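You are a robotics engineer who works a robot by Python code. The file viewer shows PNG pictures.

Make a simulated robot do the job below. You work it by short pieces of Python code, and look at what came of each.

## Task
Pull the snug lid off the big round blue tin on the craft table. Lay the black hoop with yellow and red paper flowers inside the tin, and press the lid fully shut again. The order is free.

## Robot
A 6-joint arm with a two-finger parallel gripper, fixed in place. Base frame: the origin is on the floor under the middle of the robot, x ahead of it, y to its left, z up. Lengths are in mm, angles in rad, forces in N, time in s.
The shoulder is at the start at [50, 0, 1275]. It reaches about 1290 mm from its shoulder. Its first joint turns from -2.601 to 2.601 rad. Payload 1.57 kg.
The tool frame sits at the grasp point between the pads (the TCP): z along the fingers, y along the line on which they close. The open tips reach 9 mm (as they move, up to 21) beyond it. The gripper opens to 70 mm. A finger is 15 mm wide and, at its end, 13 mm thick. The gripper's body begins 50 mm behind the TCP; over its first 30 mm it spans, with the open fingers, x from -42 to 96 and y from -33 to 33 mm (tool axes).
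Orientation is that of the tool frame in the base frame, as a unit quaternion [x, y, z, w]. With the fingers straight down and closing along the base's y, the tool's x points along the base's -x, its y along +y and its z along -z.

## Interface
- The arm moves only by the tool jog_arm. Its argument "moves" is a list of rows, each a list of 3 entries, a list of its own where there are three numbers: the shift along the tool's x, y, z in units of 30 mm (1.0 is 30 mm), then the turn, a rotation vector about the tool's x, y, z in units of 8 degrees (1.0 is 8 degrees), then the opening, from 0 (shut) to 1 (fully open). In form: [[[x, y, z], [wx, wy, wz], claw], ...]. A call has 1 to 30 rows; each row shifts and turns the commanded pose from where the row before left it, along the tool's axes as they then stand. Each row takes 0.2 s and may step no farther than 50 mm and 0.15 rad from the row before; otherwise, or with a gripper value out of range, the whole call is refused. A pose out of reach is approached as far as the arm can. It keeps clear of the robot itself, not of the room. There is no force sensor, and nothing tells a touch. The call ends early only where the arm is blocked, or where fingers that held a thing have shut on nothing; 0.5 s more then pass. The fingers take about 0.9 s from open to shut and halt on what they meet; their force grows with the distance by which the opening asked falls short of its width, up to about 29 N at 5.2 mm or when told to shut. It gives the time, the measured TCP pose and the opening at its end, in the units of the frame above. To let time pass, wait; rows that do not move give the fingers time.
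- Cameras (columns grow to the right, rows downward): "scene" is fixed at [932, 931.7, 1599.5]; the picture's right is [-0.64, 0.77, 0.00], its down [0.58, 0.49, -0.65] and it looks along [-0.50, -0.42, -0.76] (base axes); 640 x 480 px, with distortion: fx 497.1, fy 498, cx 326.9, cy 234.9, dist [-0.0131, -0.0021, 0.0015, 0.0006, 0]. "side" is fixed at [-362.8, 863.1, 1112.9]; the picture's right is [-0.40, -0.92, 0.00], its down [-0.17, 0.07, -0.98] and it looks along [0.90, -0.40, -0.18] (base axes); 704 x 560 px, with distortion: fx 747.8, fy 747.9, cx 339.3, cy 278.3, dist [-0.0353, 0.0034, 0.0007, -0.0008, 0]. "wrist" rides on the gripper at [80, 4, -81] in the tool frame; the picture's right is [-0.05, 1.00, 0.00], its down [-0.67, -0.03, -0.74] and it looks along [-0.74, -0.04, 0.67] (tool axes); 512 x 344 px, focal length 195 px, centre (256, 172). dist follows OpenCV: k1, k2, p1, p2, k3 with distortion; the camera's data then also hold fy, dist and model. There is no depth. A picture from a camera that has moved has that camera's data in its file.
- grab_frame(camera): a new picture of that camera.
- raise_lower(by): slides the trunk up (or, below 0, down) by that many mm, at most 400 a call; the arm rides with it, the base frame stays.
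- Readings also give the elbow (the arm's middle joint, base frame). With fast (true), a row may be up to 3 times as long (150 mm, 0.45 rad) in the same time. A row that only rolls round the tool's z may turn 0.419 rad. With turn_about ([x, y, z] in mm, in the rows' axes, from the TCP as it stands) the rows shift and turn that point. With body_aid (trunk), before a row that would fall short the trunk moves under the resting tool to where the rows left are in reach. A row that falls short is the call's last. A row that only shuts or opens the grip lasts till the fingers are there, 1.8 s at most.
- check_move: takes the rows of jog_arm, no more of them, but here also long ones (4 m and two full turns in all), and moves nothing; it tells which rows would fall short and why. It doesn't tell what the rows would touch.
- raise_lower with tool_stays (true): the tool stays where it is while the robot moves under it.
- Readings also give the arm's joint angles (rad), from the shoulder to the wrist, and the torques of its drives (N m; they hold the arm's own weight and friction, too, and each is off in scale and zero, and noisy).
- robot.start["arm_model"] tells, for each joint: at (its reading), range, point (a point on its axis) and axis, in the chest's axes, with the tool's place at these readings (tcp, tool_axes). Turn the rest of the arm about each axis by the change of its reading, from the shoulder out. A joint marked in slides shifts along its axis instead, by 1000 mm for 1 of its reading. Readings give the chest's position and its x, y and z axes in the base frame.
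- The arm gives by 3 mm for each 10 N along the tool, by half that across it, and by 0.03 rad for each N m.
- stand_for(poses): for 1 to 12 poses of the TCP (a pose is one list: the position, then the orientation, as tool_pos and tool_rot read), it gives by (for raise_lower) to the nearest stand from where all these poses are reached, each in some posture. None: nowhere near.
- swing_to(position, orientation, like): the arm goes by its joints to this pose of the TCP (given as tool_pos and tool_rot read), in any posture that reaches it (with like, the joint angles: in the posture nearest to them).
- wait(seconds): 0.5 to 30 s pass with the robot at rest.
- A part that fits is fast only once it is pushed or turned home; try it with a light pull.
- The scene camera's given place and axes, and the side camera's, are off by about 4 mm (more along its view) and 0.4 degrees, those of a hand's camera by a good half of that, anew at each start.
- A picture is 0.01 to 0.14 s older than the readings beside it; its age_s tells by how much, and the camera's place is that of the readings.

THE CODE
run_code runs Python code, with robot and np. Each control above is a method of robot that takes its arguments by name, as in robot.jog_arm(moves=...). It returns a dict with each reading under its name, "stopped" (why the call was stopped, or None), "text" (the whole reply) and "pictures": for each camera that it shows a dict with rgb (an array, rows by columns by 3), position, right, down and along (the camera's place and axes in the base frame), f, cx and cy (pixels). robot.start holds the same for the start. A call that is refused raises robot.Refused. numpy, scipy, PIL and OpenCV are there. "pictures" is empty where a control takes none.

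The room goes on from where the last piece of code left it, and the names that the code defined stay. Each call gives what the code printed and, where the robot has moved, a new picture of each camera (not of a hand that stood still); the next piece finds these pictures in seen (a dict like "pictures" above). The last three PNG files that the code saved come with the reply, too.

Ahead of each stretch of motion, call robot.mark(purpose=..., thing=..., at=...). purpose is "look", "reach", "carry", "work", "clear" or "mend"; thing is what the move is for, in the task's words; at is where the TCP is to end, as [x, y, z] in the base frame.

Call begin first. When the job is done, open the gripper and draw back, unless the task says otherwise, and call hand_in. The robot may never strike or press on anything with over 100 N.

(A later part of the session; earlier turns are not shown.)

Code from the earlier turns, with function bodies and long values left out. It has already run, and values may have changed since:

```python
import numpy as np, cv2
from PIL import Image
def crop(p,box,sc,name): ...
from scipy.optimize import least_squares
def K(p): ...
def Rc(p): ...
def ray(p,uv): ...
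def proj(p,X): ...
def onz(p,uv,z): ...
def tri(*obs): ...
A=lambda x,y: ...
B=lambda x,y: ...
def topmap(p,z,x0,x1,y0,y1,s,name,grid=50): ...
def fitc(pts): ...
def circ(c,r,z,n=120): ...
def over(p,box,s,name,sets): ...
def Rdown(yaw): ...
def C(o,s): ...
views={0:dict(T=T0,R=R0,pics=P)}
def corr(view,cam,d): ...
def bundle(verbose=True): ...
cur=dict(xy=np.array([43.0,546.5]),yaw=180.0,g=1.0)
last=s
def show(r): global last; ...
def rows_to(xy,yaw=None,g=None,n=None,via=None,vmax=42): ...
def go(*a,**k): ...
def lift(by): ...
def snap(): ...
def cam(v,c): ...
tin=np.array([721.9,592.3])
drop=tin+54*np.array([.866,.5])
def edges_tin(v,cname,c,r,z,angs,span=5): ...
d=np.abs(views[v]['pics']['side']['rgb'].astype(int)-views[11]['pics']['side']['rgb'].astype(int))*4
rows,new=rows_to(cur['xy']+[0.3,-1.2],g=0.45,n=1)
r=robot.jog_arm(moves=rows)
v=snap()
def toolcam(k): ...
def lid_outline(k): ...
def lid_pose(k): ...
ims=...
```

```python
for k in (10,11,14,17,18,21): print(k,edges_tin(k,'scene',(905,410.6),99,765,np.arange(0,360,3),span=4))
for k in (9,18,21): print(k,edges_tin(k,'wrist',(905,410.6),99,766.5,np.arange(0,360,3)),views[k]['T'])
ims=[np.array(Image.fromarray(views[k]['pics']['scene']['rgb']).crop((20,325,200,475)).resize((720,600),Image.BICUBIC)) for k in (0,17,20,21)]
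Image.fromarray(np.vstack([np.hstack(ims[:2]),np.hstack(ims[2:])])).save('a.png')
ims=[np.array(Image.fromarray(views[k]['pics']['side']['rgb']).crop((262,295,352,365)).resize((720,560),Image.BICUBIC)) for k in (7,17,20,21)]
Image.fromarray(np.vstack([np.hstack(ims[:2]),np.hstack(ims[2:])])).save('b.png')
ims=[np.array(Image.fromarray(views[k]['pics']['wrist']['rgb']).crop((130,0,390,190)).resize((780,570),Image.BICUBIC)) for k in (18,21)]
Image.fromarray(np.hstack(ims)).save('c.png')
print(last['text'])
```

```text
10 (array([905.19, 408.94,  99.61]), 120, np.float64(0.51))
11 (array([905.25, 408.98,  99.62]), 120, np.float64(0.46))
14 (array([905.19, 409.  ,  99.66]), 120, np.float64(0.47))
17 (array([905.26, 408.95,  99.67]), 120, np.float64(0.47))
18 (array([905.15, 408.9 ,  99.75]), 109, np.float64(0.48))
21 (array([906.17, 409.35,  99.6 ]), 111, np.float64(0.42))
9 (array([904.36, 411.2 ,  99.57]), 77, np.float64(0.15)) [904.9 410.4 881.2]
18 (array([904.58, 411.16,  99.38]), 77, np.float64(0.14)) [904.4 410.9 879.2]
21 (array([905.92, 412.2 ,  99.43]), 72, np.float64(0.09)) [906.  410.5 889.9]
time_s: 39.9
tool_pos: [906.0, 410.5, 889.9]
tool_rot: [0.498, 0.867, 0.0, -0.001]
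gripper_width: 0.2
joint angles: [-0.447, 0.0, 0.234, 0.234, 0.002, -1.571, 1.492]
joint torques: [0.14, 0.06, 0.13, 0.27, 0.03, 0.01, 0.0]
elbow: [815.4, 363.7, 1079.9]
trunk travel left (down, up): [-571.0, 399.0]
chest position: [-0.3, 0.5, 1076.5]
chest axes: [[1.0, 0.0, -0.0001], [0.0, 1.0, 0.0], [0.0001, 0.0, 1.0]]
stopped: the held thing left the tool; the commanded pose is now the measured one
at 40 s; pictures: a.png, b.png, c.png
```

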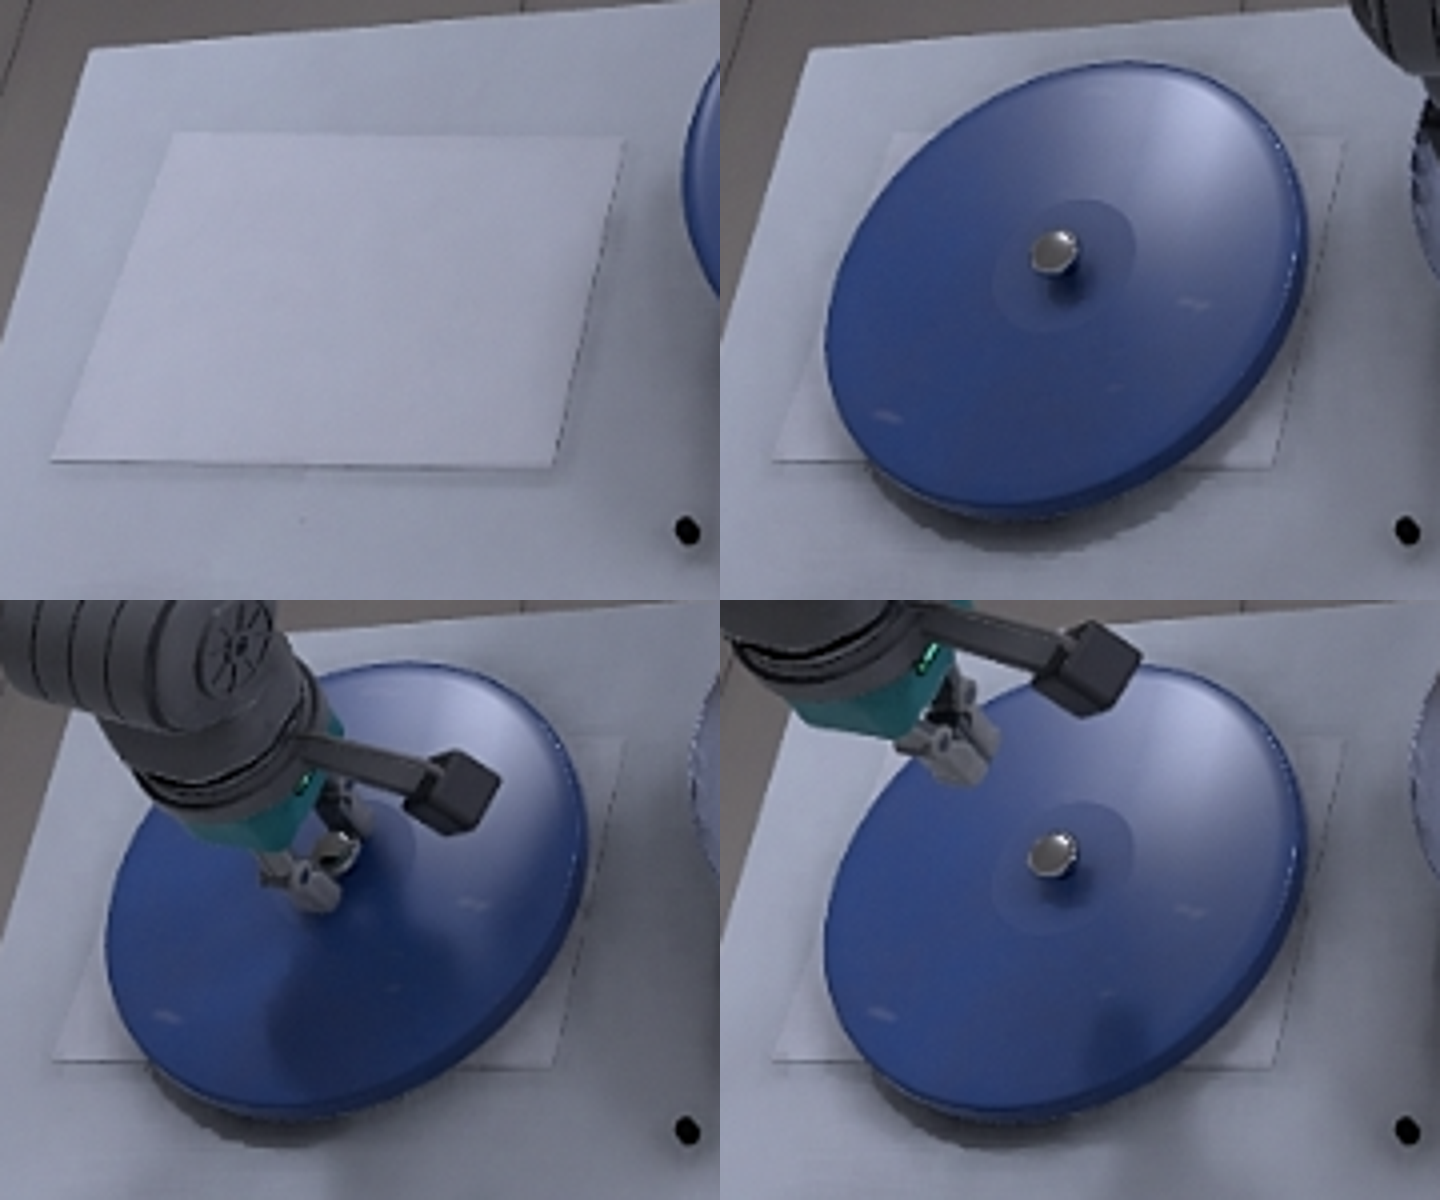

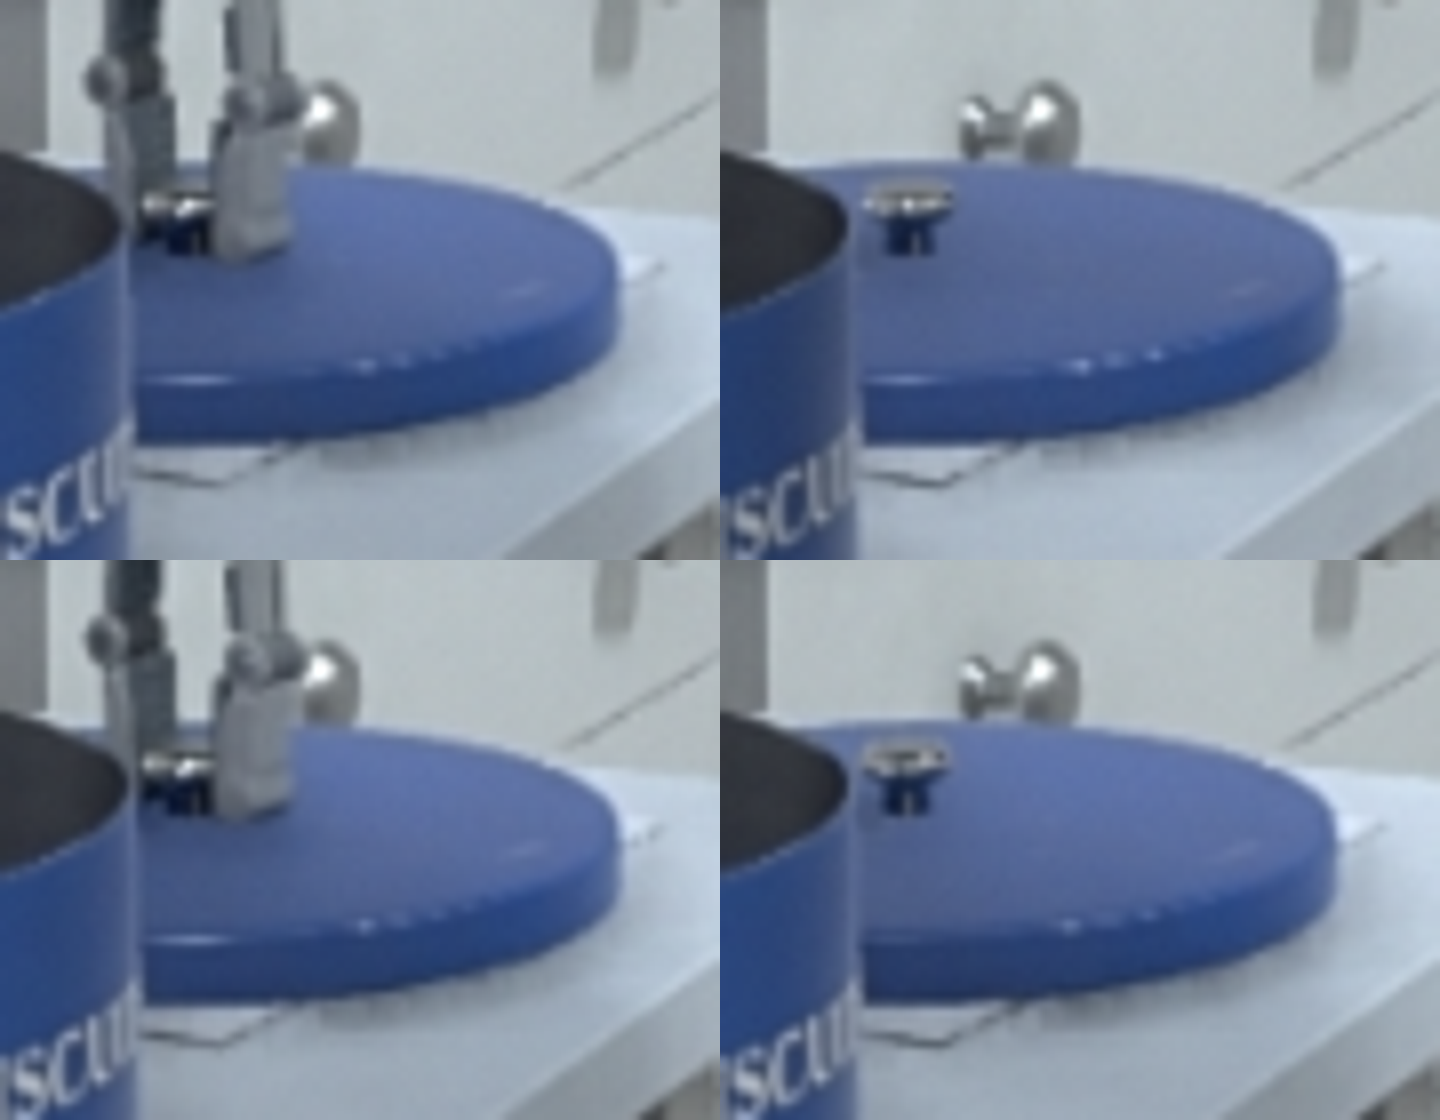

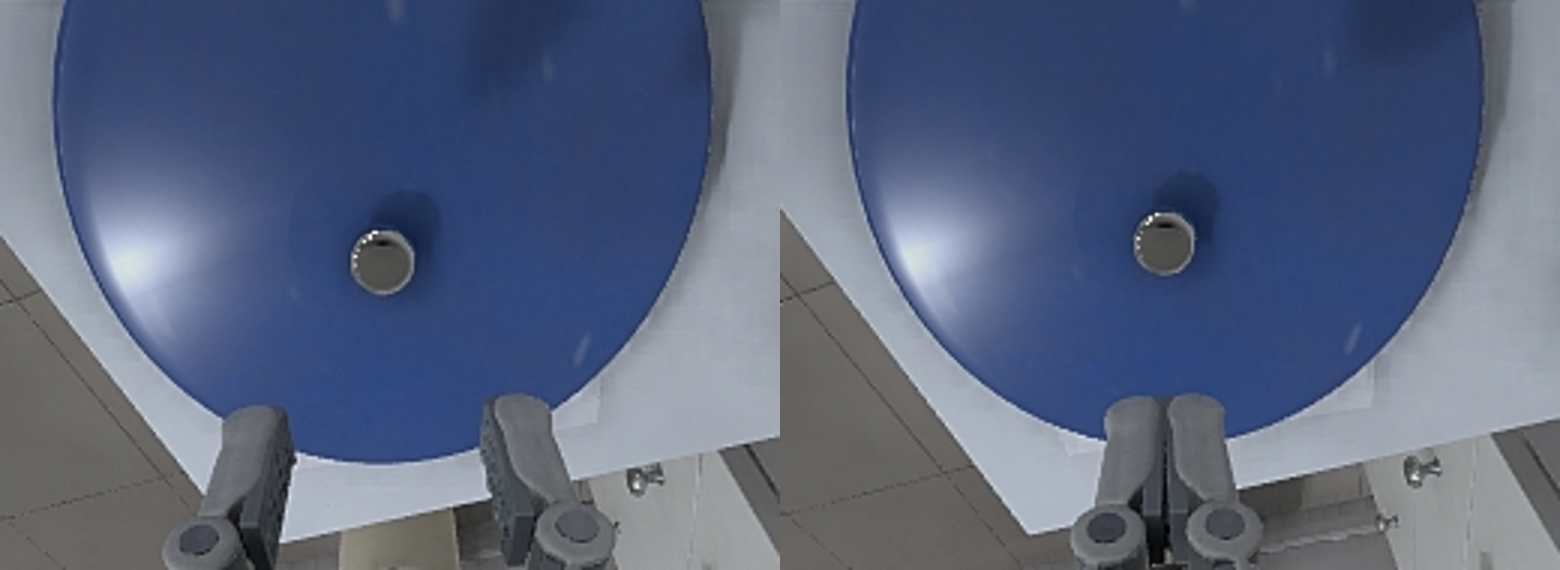

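```python
cur.update(xy=np.array([905.8,410.4]),g=0.0)
robot.mark(purpose='mend',thing='lid of the blue tin',at=[905.8,410.4,792.6])
go(cur['xy'],g=0.6,n=1)
lift(-97.2); v=snap(); print(lid_pose(v), last['trunk travel left (down, up)'])
crop(views[v]['pics']['wrist'],(160,80,360,240),5,'a.png')
```

```text
t 40.9 pos [906.3, 410.7, 889.8] yaw 120.25 zaxis [-0.002  0.001 -1.   ] w 41.7 chest [-0.2, 0.6, 1076.5] stop None 
   q [-0.447, 0.0, 0.234, 0.234, 0.002, -1.571, 1.491] tq [0.0, 0.03, -0.22, 0.0, 0.02, 0.02, 0.0]
t 42.6 pos [905.1, 409.6, 792.8] yaw 120.25 zaxis [-0.002  0.001 -1.   ] w 41.7 chest [0.2, 0.2, 977.4] stop None 
   q [-0.447, 0.0, 0.234, 0.234, 0.002, -1.571, 1.491] tq [0.35, 0.05, 0.2, 0.03, 0.02, 0.02, -0.01]
view 22
(array([ 1.4380e+00,  2.6700e-01,  2.4602e+01,  1.0000e-03, -2.0000e-03]), array([ 1.54,  0.05, 24.62]), 73, np.float64(0.09)) [-474.0, 496.0]
at 43 s; pictures: scene, wrist, side, a.png
```

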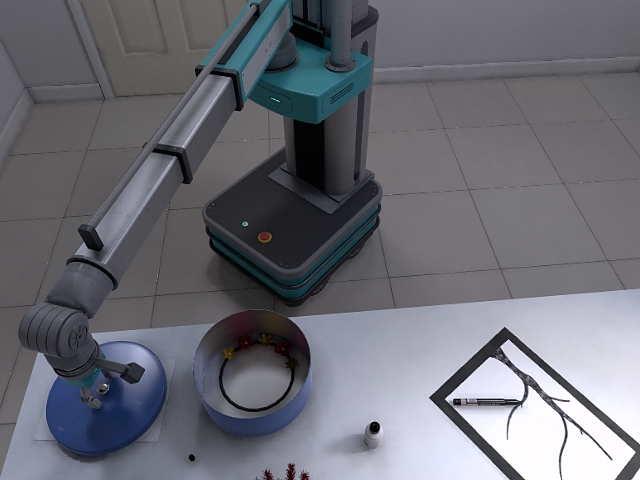

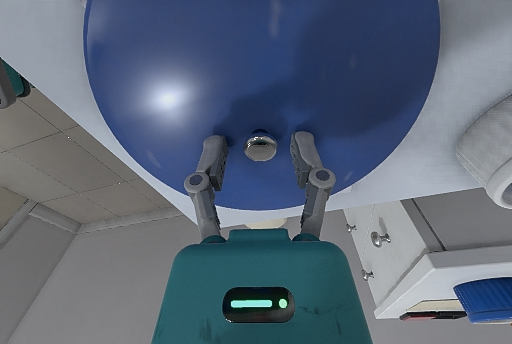

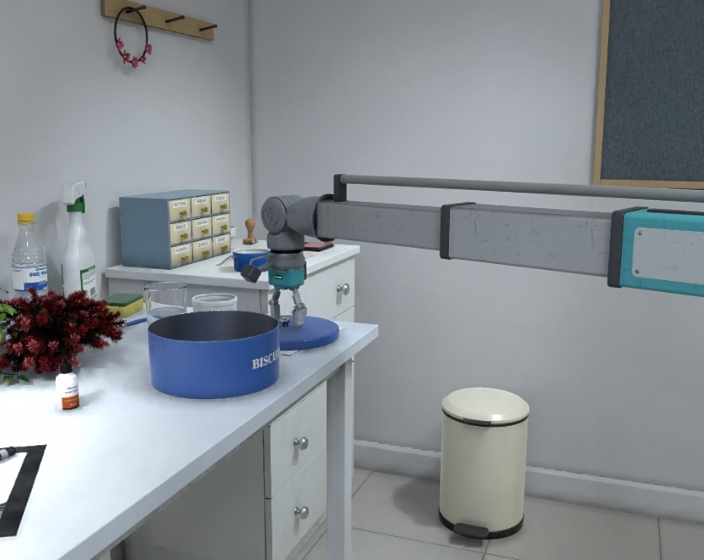

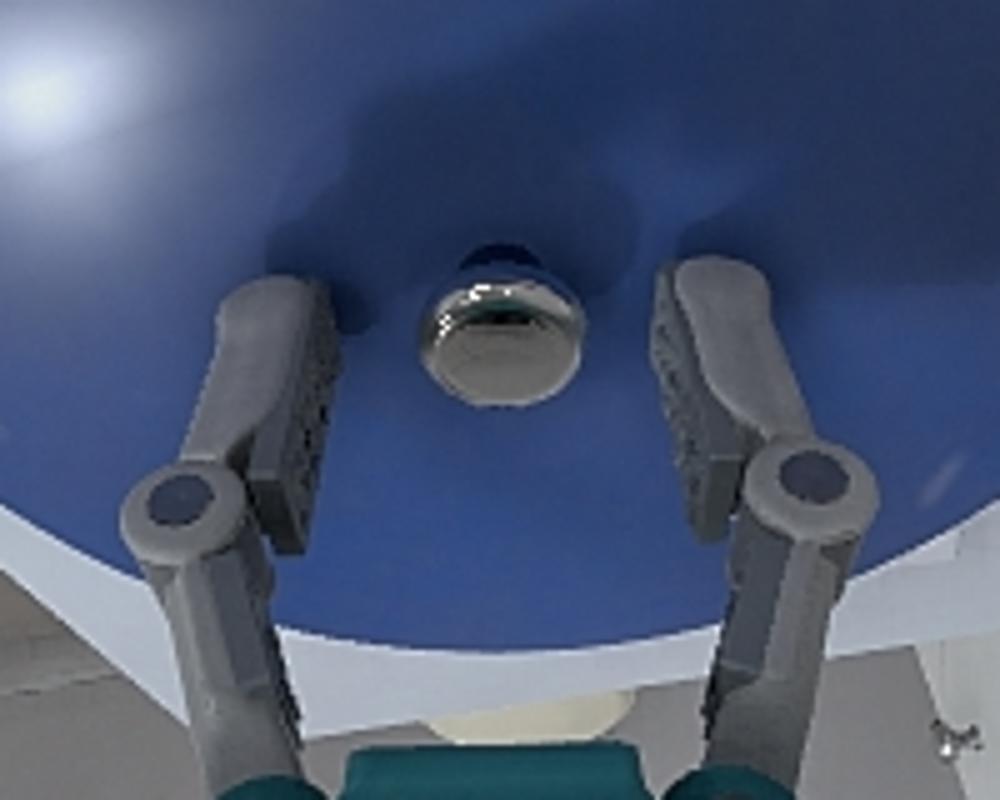

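```python
robot.mark(purpose='mend',thing='lid of the blue tin',at=[905.8,410.4,807.6])
r=robot.jog_arm(moves=[[[0,0,0],[0,0,0],0.0]]*3); cur['g']=0.0; show(r); v=snap(); print(lid_pose(v))
lift(15); v=snap(); print(lid_pose(v))
ims=[np.array(Image.fromarray(views[k]['pics']['wrist']['rgb']).crop((200,100,320,200)).resize((600,500),Image.BICUBIC)) for k in (4,v-1,5,v)]
Image.fromarray(np.vstack([np.hstack(ims[:2]),np.hstack(ims[2:])])).save('a.png')
crop(views[v]['pics']['side'],(240,270,390,380),7,'b.png')
```

```text
t 43.9 pos [905.4, 409.7, 792.8] yaw 120.25 zaxis [-0.003  0.002 -1.   ] w 20.4 chest [0.2, 0.2, 977.5] stop None 
   q [-0.447, 0.0, 0.234, 0.234, 0.002, -1.573, 1.491] tq [0.17, 0.06, -0.35, -0.16, 0.04, 0.08, -0.01]
view 23
(array([ 1.595e+00, -9.010e-01,  2.479e+01,  0.000e+00, -2.000e-03]), array([ 1.63, -1.08, 24.8 ]), 77, np.float64(0.09))
t 44.7 pos [905.6, 409.9, 809.8] yaw 120.25 zaxis [-0.003  0.002 -1.   ] w 20.4 chest [0.5, 0.3, 994.7] stop None 
   q [-0.447, 0.0, 0.234, 0.234, 0.002, -1.571, 1.492] tq [0.26, 0.04, 0.08, 0.19, 0.02, 0.0, 0.0]
view 24
(array([ 1.7990e+00, -8.6500e-01,  2.4833e+01, -2.0000e-03, -2.0000e-03]), array([ 1.64, -1.04, 24.81]), 77, np.float64(0.1))
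at 45 s; pictures: scene, wrist, side, a.png, b.png
```

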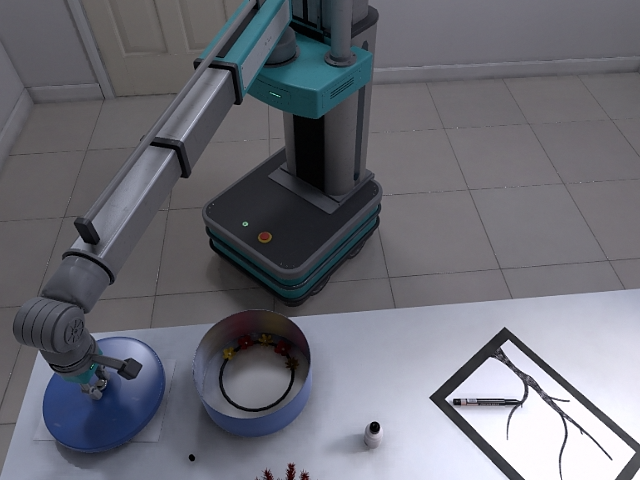

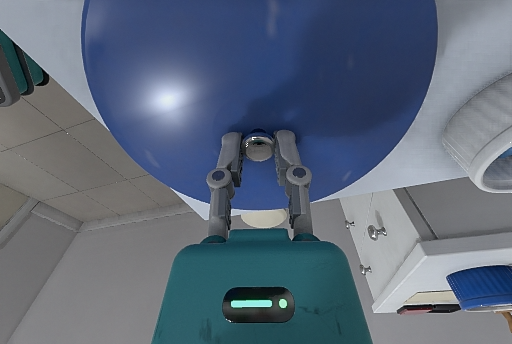

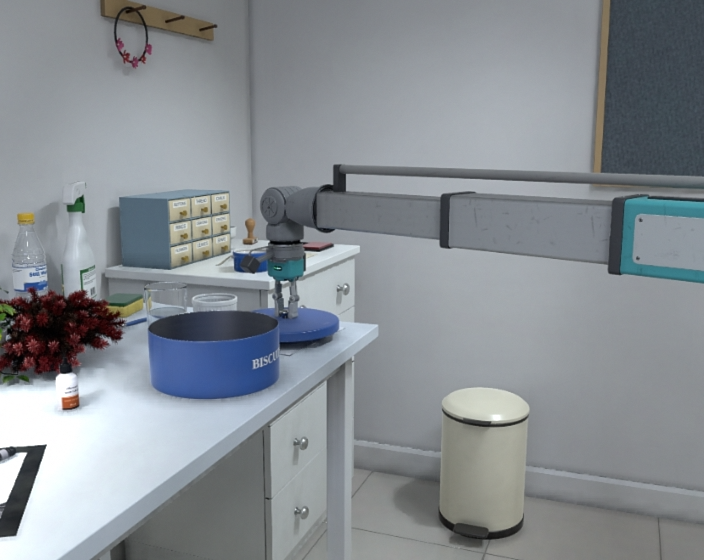

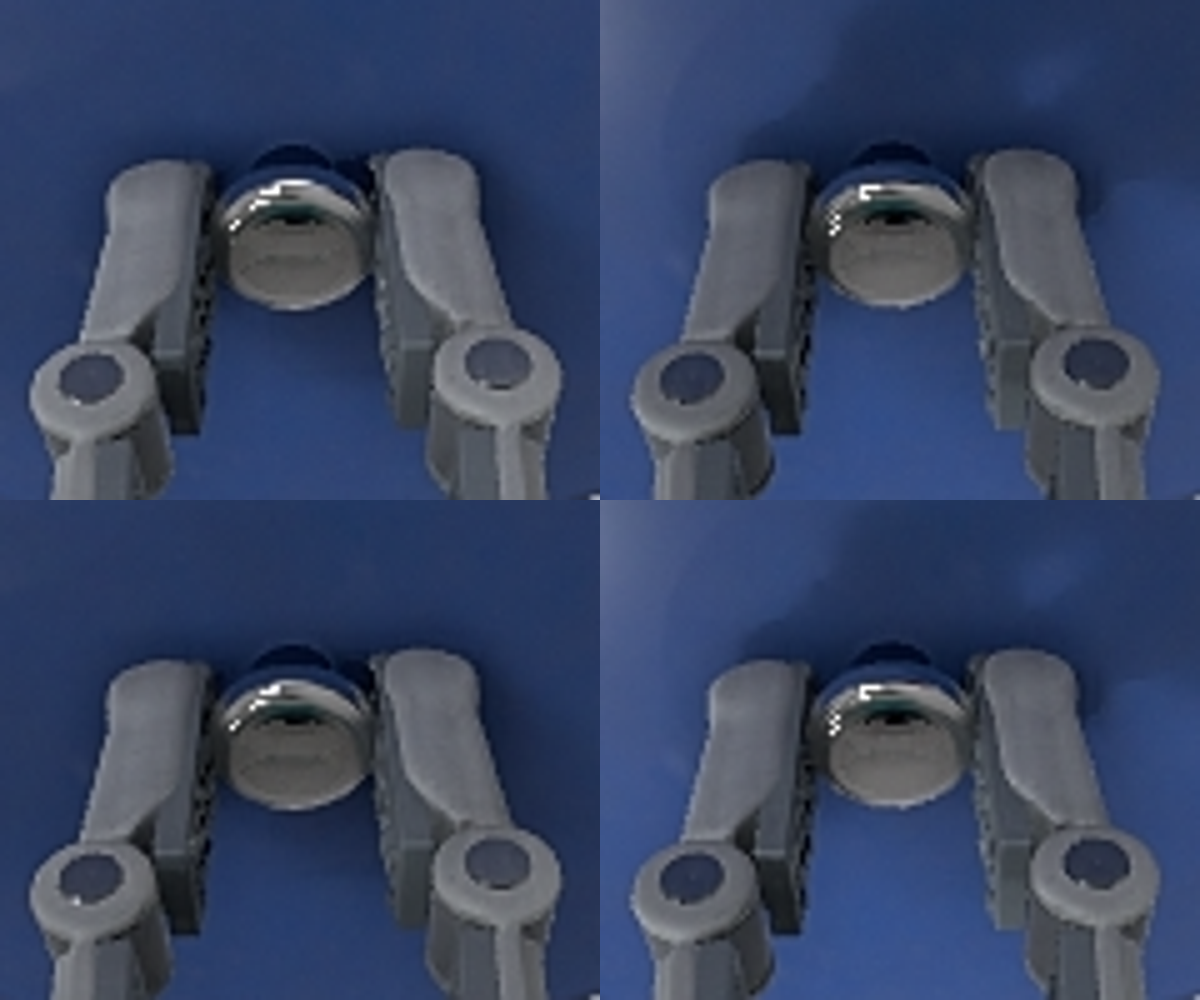

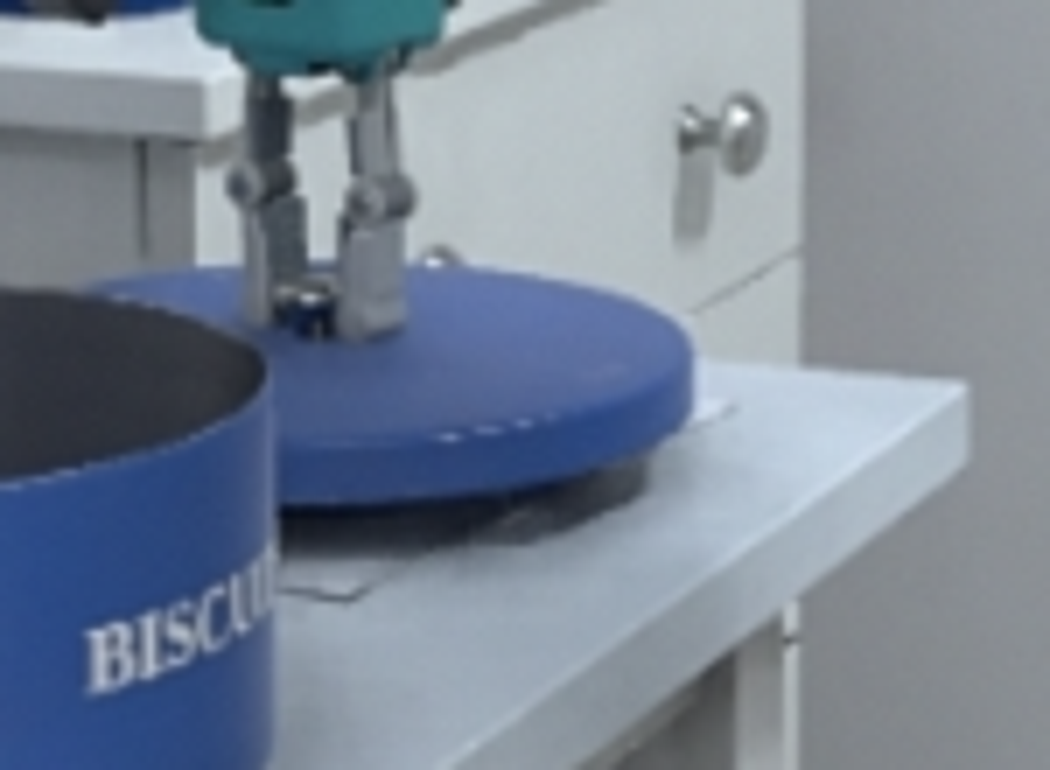

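```python
robot.mark(purpose='carry',thing='lid of the blue tin',at=[720.3,591.4,861.3])
print(last['trunk travel left (down, up)'])
r=lift(83)
if r['stopped'] is None and r['gripper_width']>15:
    cur['xy']=np.array([905.6,410.1])
    go([720.3,591.4],vmax=34)
v=snap(); print(lid_pose(v), last['trunk travel left (down, up)'])
for k in (5,v):
    print(k,'lid',edges_tin(k,'scene',tin,99.5,865,np.r_[np.arange(130,200,2),np.arange(270,335,2)],span=4),'tin',edges_tin(k,'scene',tin,97,750,np.arange(-20,110,2)))
ims=[np.array(Image.fromarray(views[k]['pics']['side']['rgb']).crop((135,280,290,350)).resize((1240,560),Image.BICUBIC)) for k in (5,v)]
Image.fromarray(np.vstack(ims)).save('a.png')
ims=[np.array(Image.fromarray(views[k]['pics']['scene']['rgb']).crop((180,290,320,445)).resize((700,775),Image.BICUBIC)) for k in (5,v)]
Image.fromarray(np.hstack(ims)).save('b.png')
```

```text
[-489.0, 481.0]
t 46.2 pos [904.9, 411.1, 891.2] yaw 120.25 zaxis [-0.003  0.002 -1.   ] w 20.4 chest [0.2, -0.8, 1077.8] stop None 
   q [-0.447, 0.0, 0.234, 0.234, 0.002, -1.571, 1.492] tq [0.42, 0.04, -0.59, -0.37, 0.03, 0.0, -0.01]
t 49.1 pos [719.9, 590.8, 890.8] yaw 120.0 zaxis [ 0.  0. -1.] w 20.4 chest [0.1, -0.7, 1077.5] stop None 
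   q [-0.723, 0.0, 0.206, 0.206, 0.002, -1.571, 1.766] tq [-0.16, 0.06, 0.15, 0.28, 0.07, -0.02, -0.01]
view 25
(array([ 2.1060e+00, -1.1250e+00,  2.4807e+01, -3.0000e-03,  0.0000e+00]), array([ 1.75, -1.07, 24.79]), 71, np.float64(0.11)) [-572.0, 398.0]
5 lid (array([722.02, 593.34,  99.8 ]), 63, np.float64(0.36)) tin (array([721.77, 591.71,  98.24]), 58, np.float64(0.15))
25 lid (array([720.04, 592.09,  99.79]), 62, np.float64(0.31)) tin (array([720.03, 590.62,  98.47]), 57, np.float64(0.16))
at 49 s; pictures: scene, wrist, side, a.png, b.png
```

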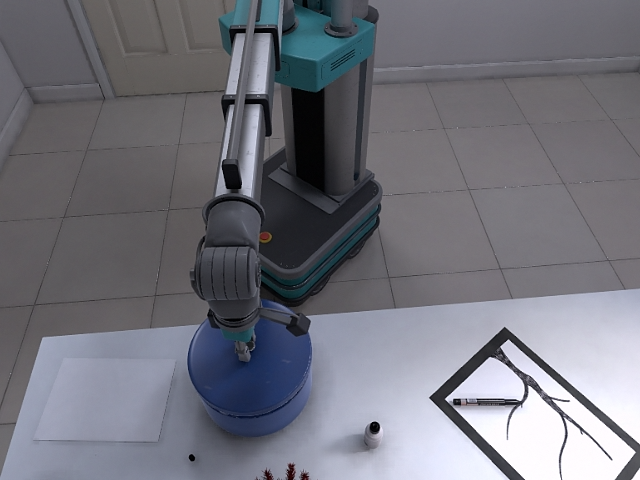

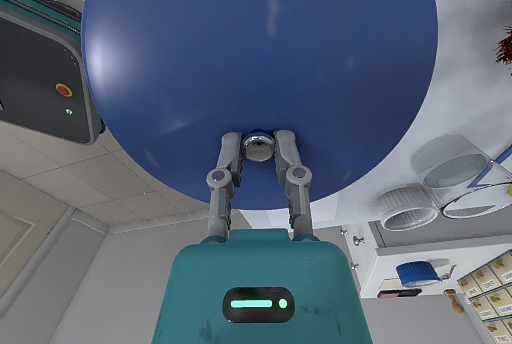

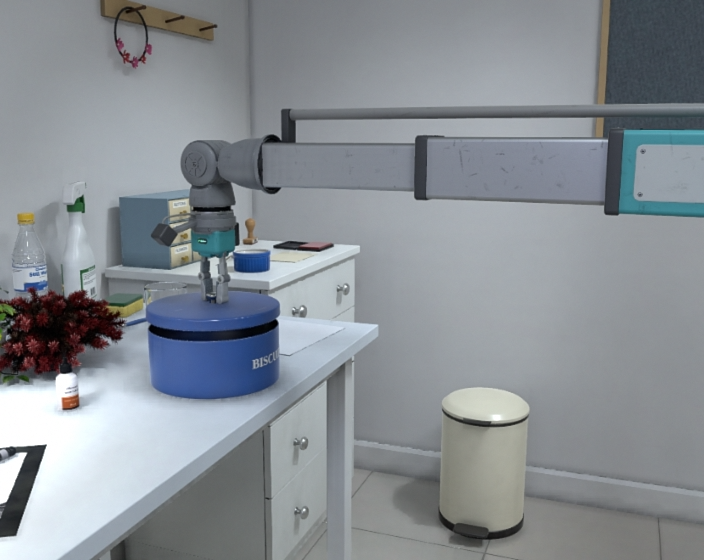

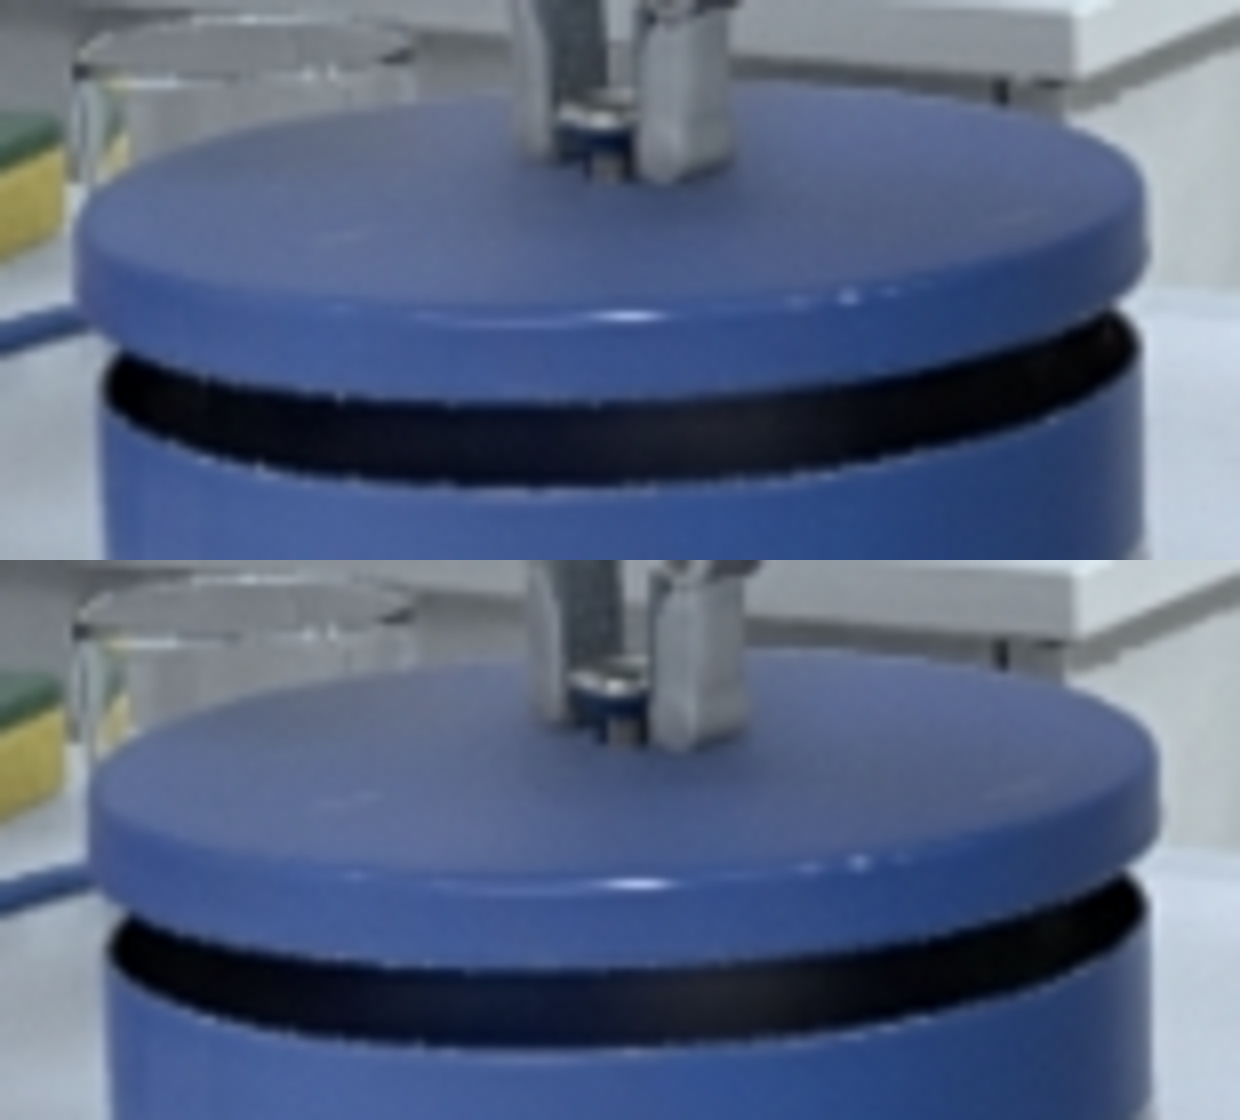

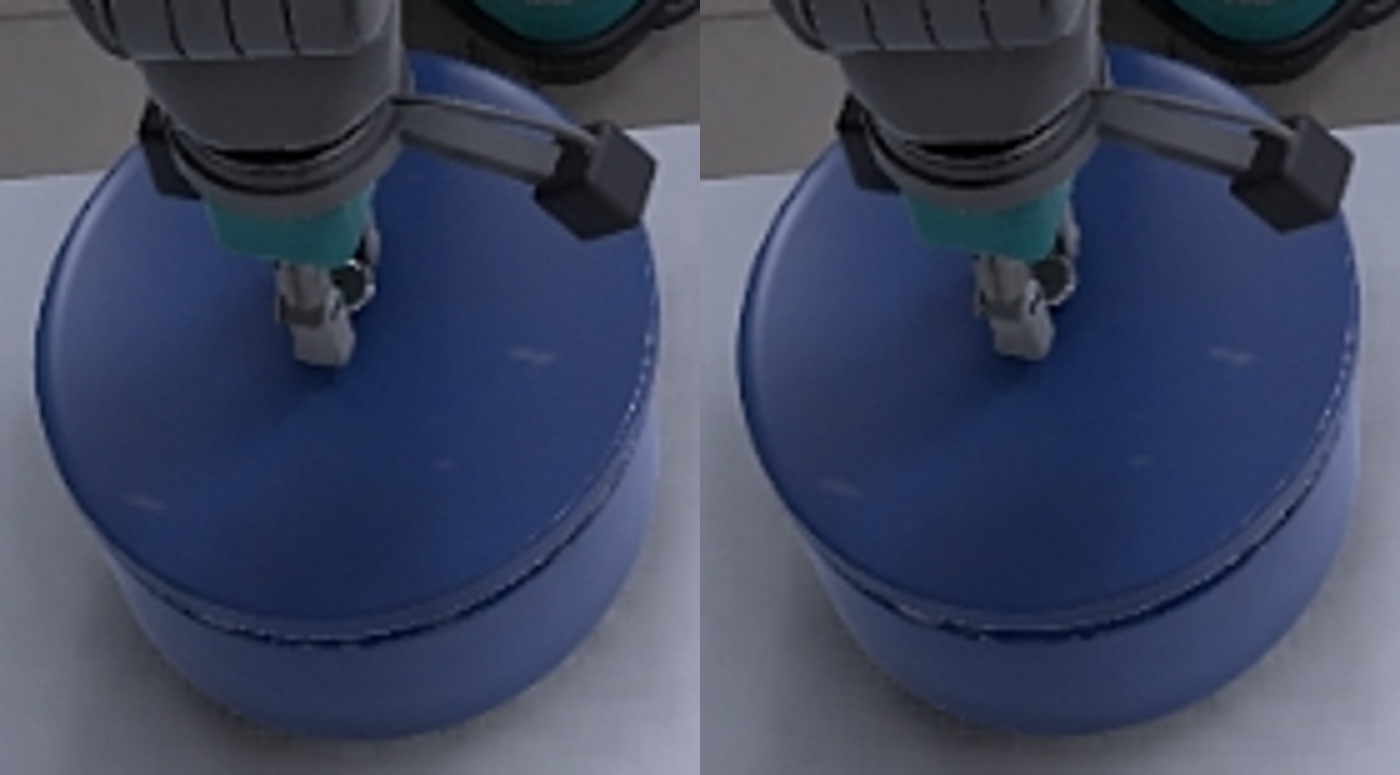

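```python
def sil(k,cname,zs,r,c=np.array([721,592.])):
    p=cam(k,cname); g=p['rgb'].astype(np.float32); d=c-p['position'][:2]; L=np.linalg.norm(d); d/=L; n=np.array([-d[1],d[0]]); out=[]
    for sg in (1,-1):
        e=[]
        for z in zs:
            rr=np.linspace(r-6,r+6,121); u=sg*n*np.sqrt(1-(r/L)**2)-d*r/L
            pts=np.c_[c[0]+rr*u[0],c[1]+rr*u[1],np.full(121,z)]; uv=proj(p,pts).astype(np.float32)
            prof=cv2.remap(g,uv[None,:,0],uv[None,:,1],cv2.INTER_CUBIC)[0]@np.array([.3,.59,.11])
            dd=np.abs(prof[20:]-prof[:-20]); w=np.clip(dd-0.6*dd.max(),0,None); e.append((rr[10:-10]*w).sum()/w.sum())
        out.append(np.median(e))
    return 'off %.2f r %.2f'%((out[0]-out[1])/2,(out[0]+out[1])/2)
for k,zl in ((0,828),(4,828),(5,858),(25,857)):
    for cn in ('side','scene'):
        print(k,cn,'lid',sil(k,cn,np.linspace(zl-3,zl+3,7),99.5),'| tin',sil(k,cn,np.linspace(795,816,12),97.3))
```

```text
0 side lid off 0.98 r 99.43 | tin off 1.08 r 97.64
0 scene lid off 0.25 r 100.54 | tin off 0.15 r 100.00
4 side lid off 0.87 r 99.49 | tin off 1.00 r 97.58
4 scene lid off 0.14 r 100.44 | tin off 0.10 r 99.84
5 side lid off 1.83 r 99.61 | tin off 0.99 r 97.59
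5 scene lid off -0.32 r 100.63 | tin off -0.35 r 97.31
25 side lid off -0.49 r 99.69 | tin off -0.30 r 97.77
25 scene lid off -1.24 r 99.77 | tin off -1.10 r 95.62
at 49 s; pictures: none, as the robot has not moved
```

```python
robot.mark(purpose='carry',thing='lid of the blue tin',at=[720.3,591.4,868])
lift(-23); v=snap(); print(lid_pose(v), last['trunk travel left (down, up)'])
ims=[np.array(Image.fromarray(views[k]['pics']['side']['rgb']).crop((135,290,290,360)).resize((1240,560),Image.BICUBIC)) for k in (4,v)]
Image.fromarray(np.vstack(ims)).save('a.png')
```

```text
t 50.0 pos [720.0, 591.1, 867.6] yaw 120.25 zaxis [-0.002  0.001 -1.   ] w 20.4 chest [0.0, 0.5, 1054.1] stop None 
   q [-0.723, 0.0, 0.208, 0.208, 0.002, -1.571, 1.766] tq [0.24, 0.05, -0.07, 0.21, 0.03, 0.05, -0.01]
view 26
(array([ 2.5370e+00, -1.2690e+00,  2.4758e+01, -5.0000e-03,  2.0000e-03]), array([ 1.86, -1.08, 24.76]), 70, np.float64(0.11)) [-549.0, 421.0]
at 50 s; pictures: scene, wrist, side, a.png
```

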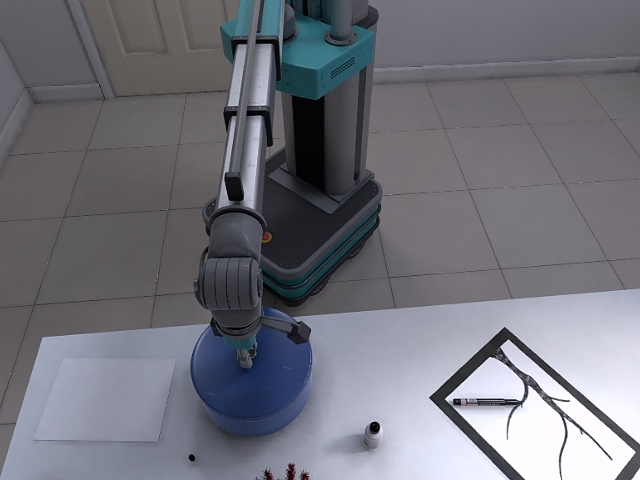

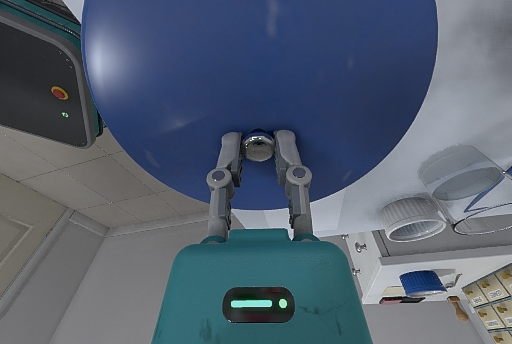

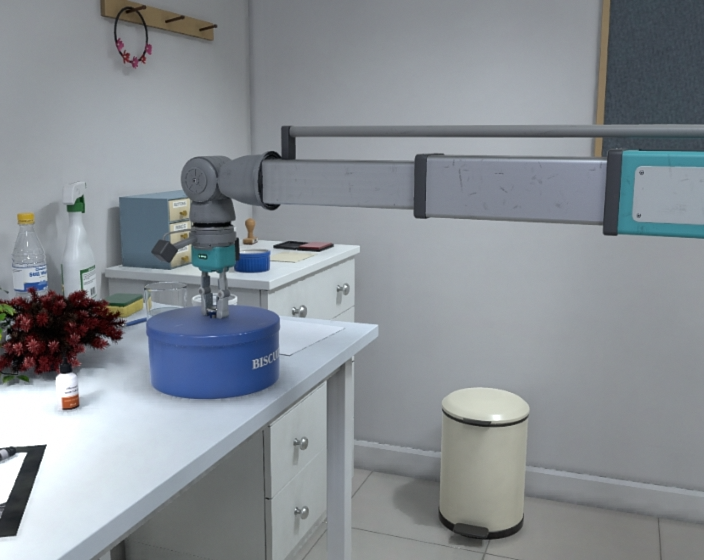

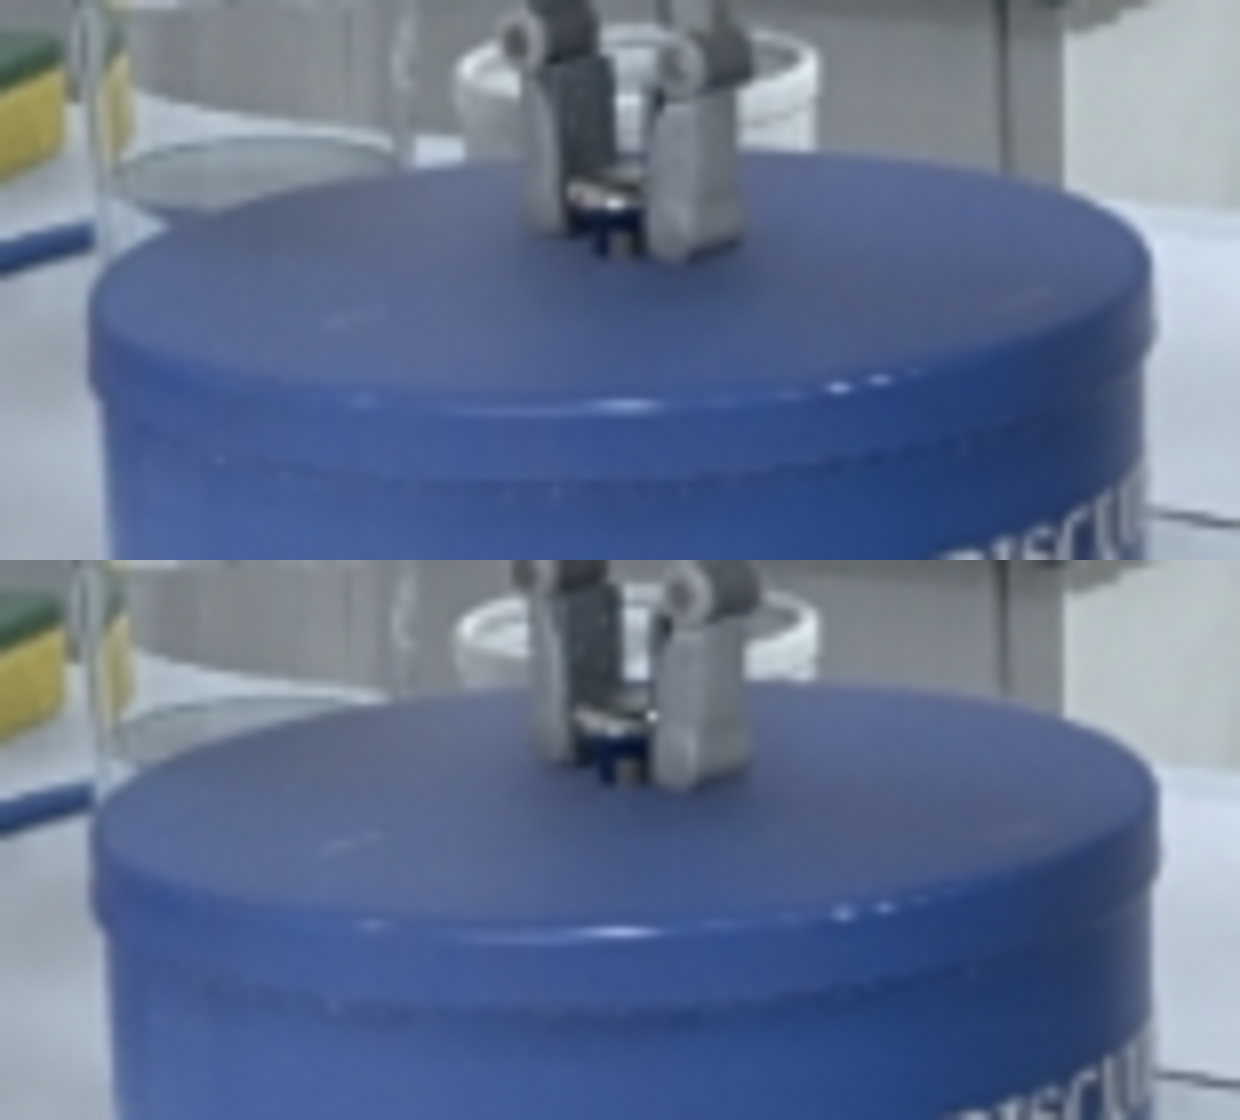

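```python
robot.mark(purpose='work',thing='lid of the blue tin',at=[720.3,591.4,856])
lift(-12); v=snap(); print(lid_pose(v), last['trunk travel left (down, up)'])
def topedge(k,c):
    p=cam(k,'side'); g=p['rgb'].astype(np.float32); out=[]
    for a in (-80,-70,-60,-45,-35,-5,10,25,45):
        t=np.radians(a); zz=np.linspace(828,848,161); pts=np.c_[np.full(161,c[0]+98*np.cos(t)),np.full(161,c[1]+98*np.sin(t)),zz]
        uv=proj(p,pts).astype(np.float32); prof=cv2.remap(g,uv[None,:,0],uv[None,:,1],cv2.INTER_CUBIC)[0]@np.array([.3,.59,.11])
        dd=prof[20:]-prof[:-20]; w=np.clip(dd-.7*dd.max(),0,None); out.append((zz[10:-10]*w).sum()/w.sum())
    return np.round(out,1)
tin2=tin+[-1.6,-0.9]
print(topedge(0,tin),topedge(4,tin),topedge(v-1,tin2),topedge(v,tin2),sep='\n')
ims=[np.array(Image.fromarray(views[k]['pics']['side']['rgb']).crop((135,290,290,360)).resize((1240,560),Image.BICUBIC)) for k in (4,v)]
Image.fromarray(np.vstack(ims)).save('a.png')
```

```text
t 50.7 pos [719.8, 589.6, 860.4] yaw 120.16 zaxis [ 0.004  0.007 -1.   ] w 20.9 chest [-2.9, -2.7, 1042.0] stop None 
   q [-0.721, 0.0, 0.208, 0.208, 0.003, -1.567, 1.766] tq [-0.37, 0.05, -7.39, -7.07, 0.17, -1.3, -0.04]
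view 27
(array([ 2.632e+00, -1.451e+00,  2.364e+01, -9.000e-03, -4.000e-03]), array([ 1.66, -1.91, 23.49]), 69, np.float64(0.16)) [-537.0, 433.0]
[835.8 835.8 835.9 835.5 835.7 839.4 835.6 845.3 838.5]
[836.  835.5 835.9 835.4 835.7 829.5 835.6 842.2 838.4]
[842.3 842.2 842.4 842.  842.2 833.  842.2 844.1 842.9]
[835.8 835.5 835.4 835.3 835.8 841.6 835.6 843.8 838.4]
at 51 s; pictures: scene, wrist, side, a.png
```

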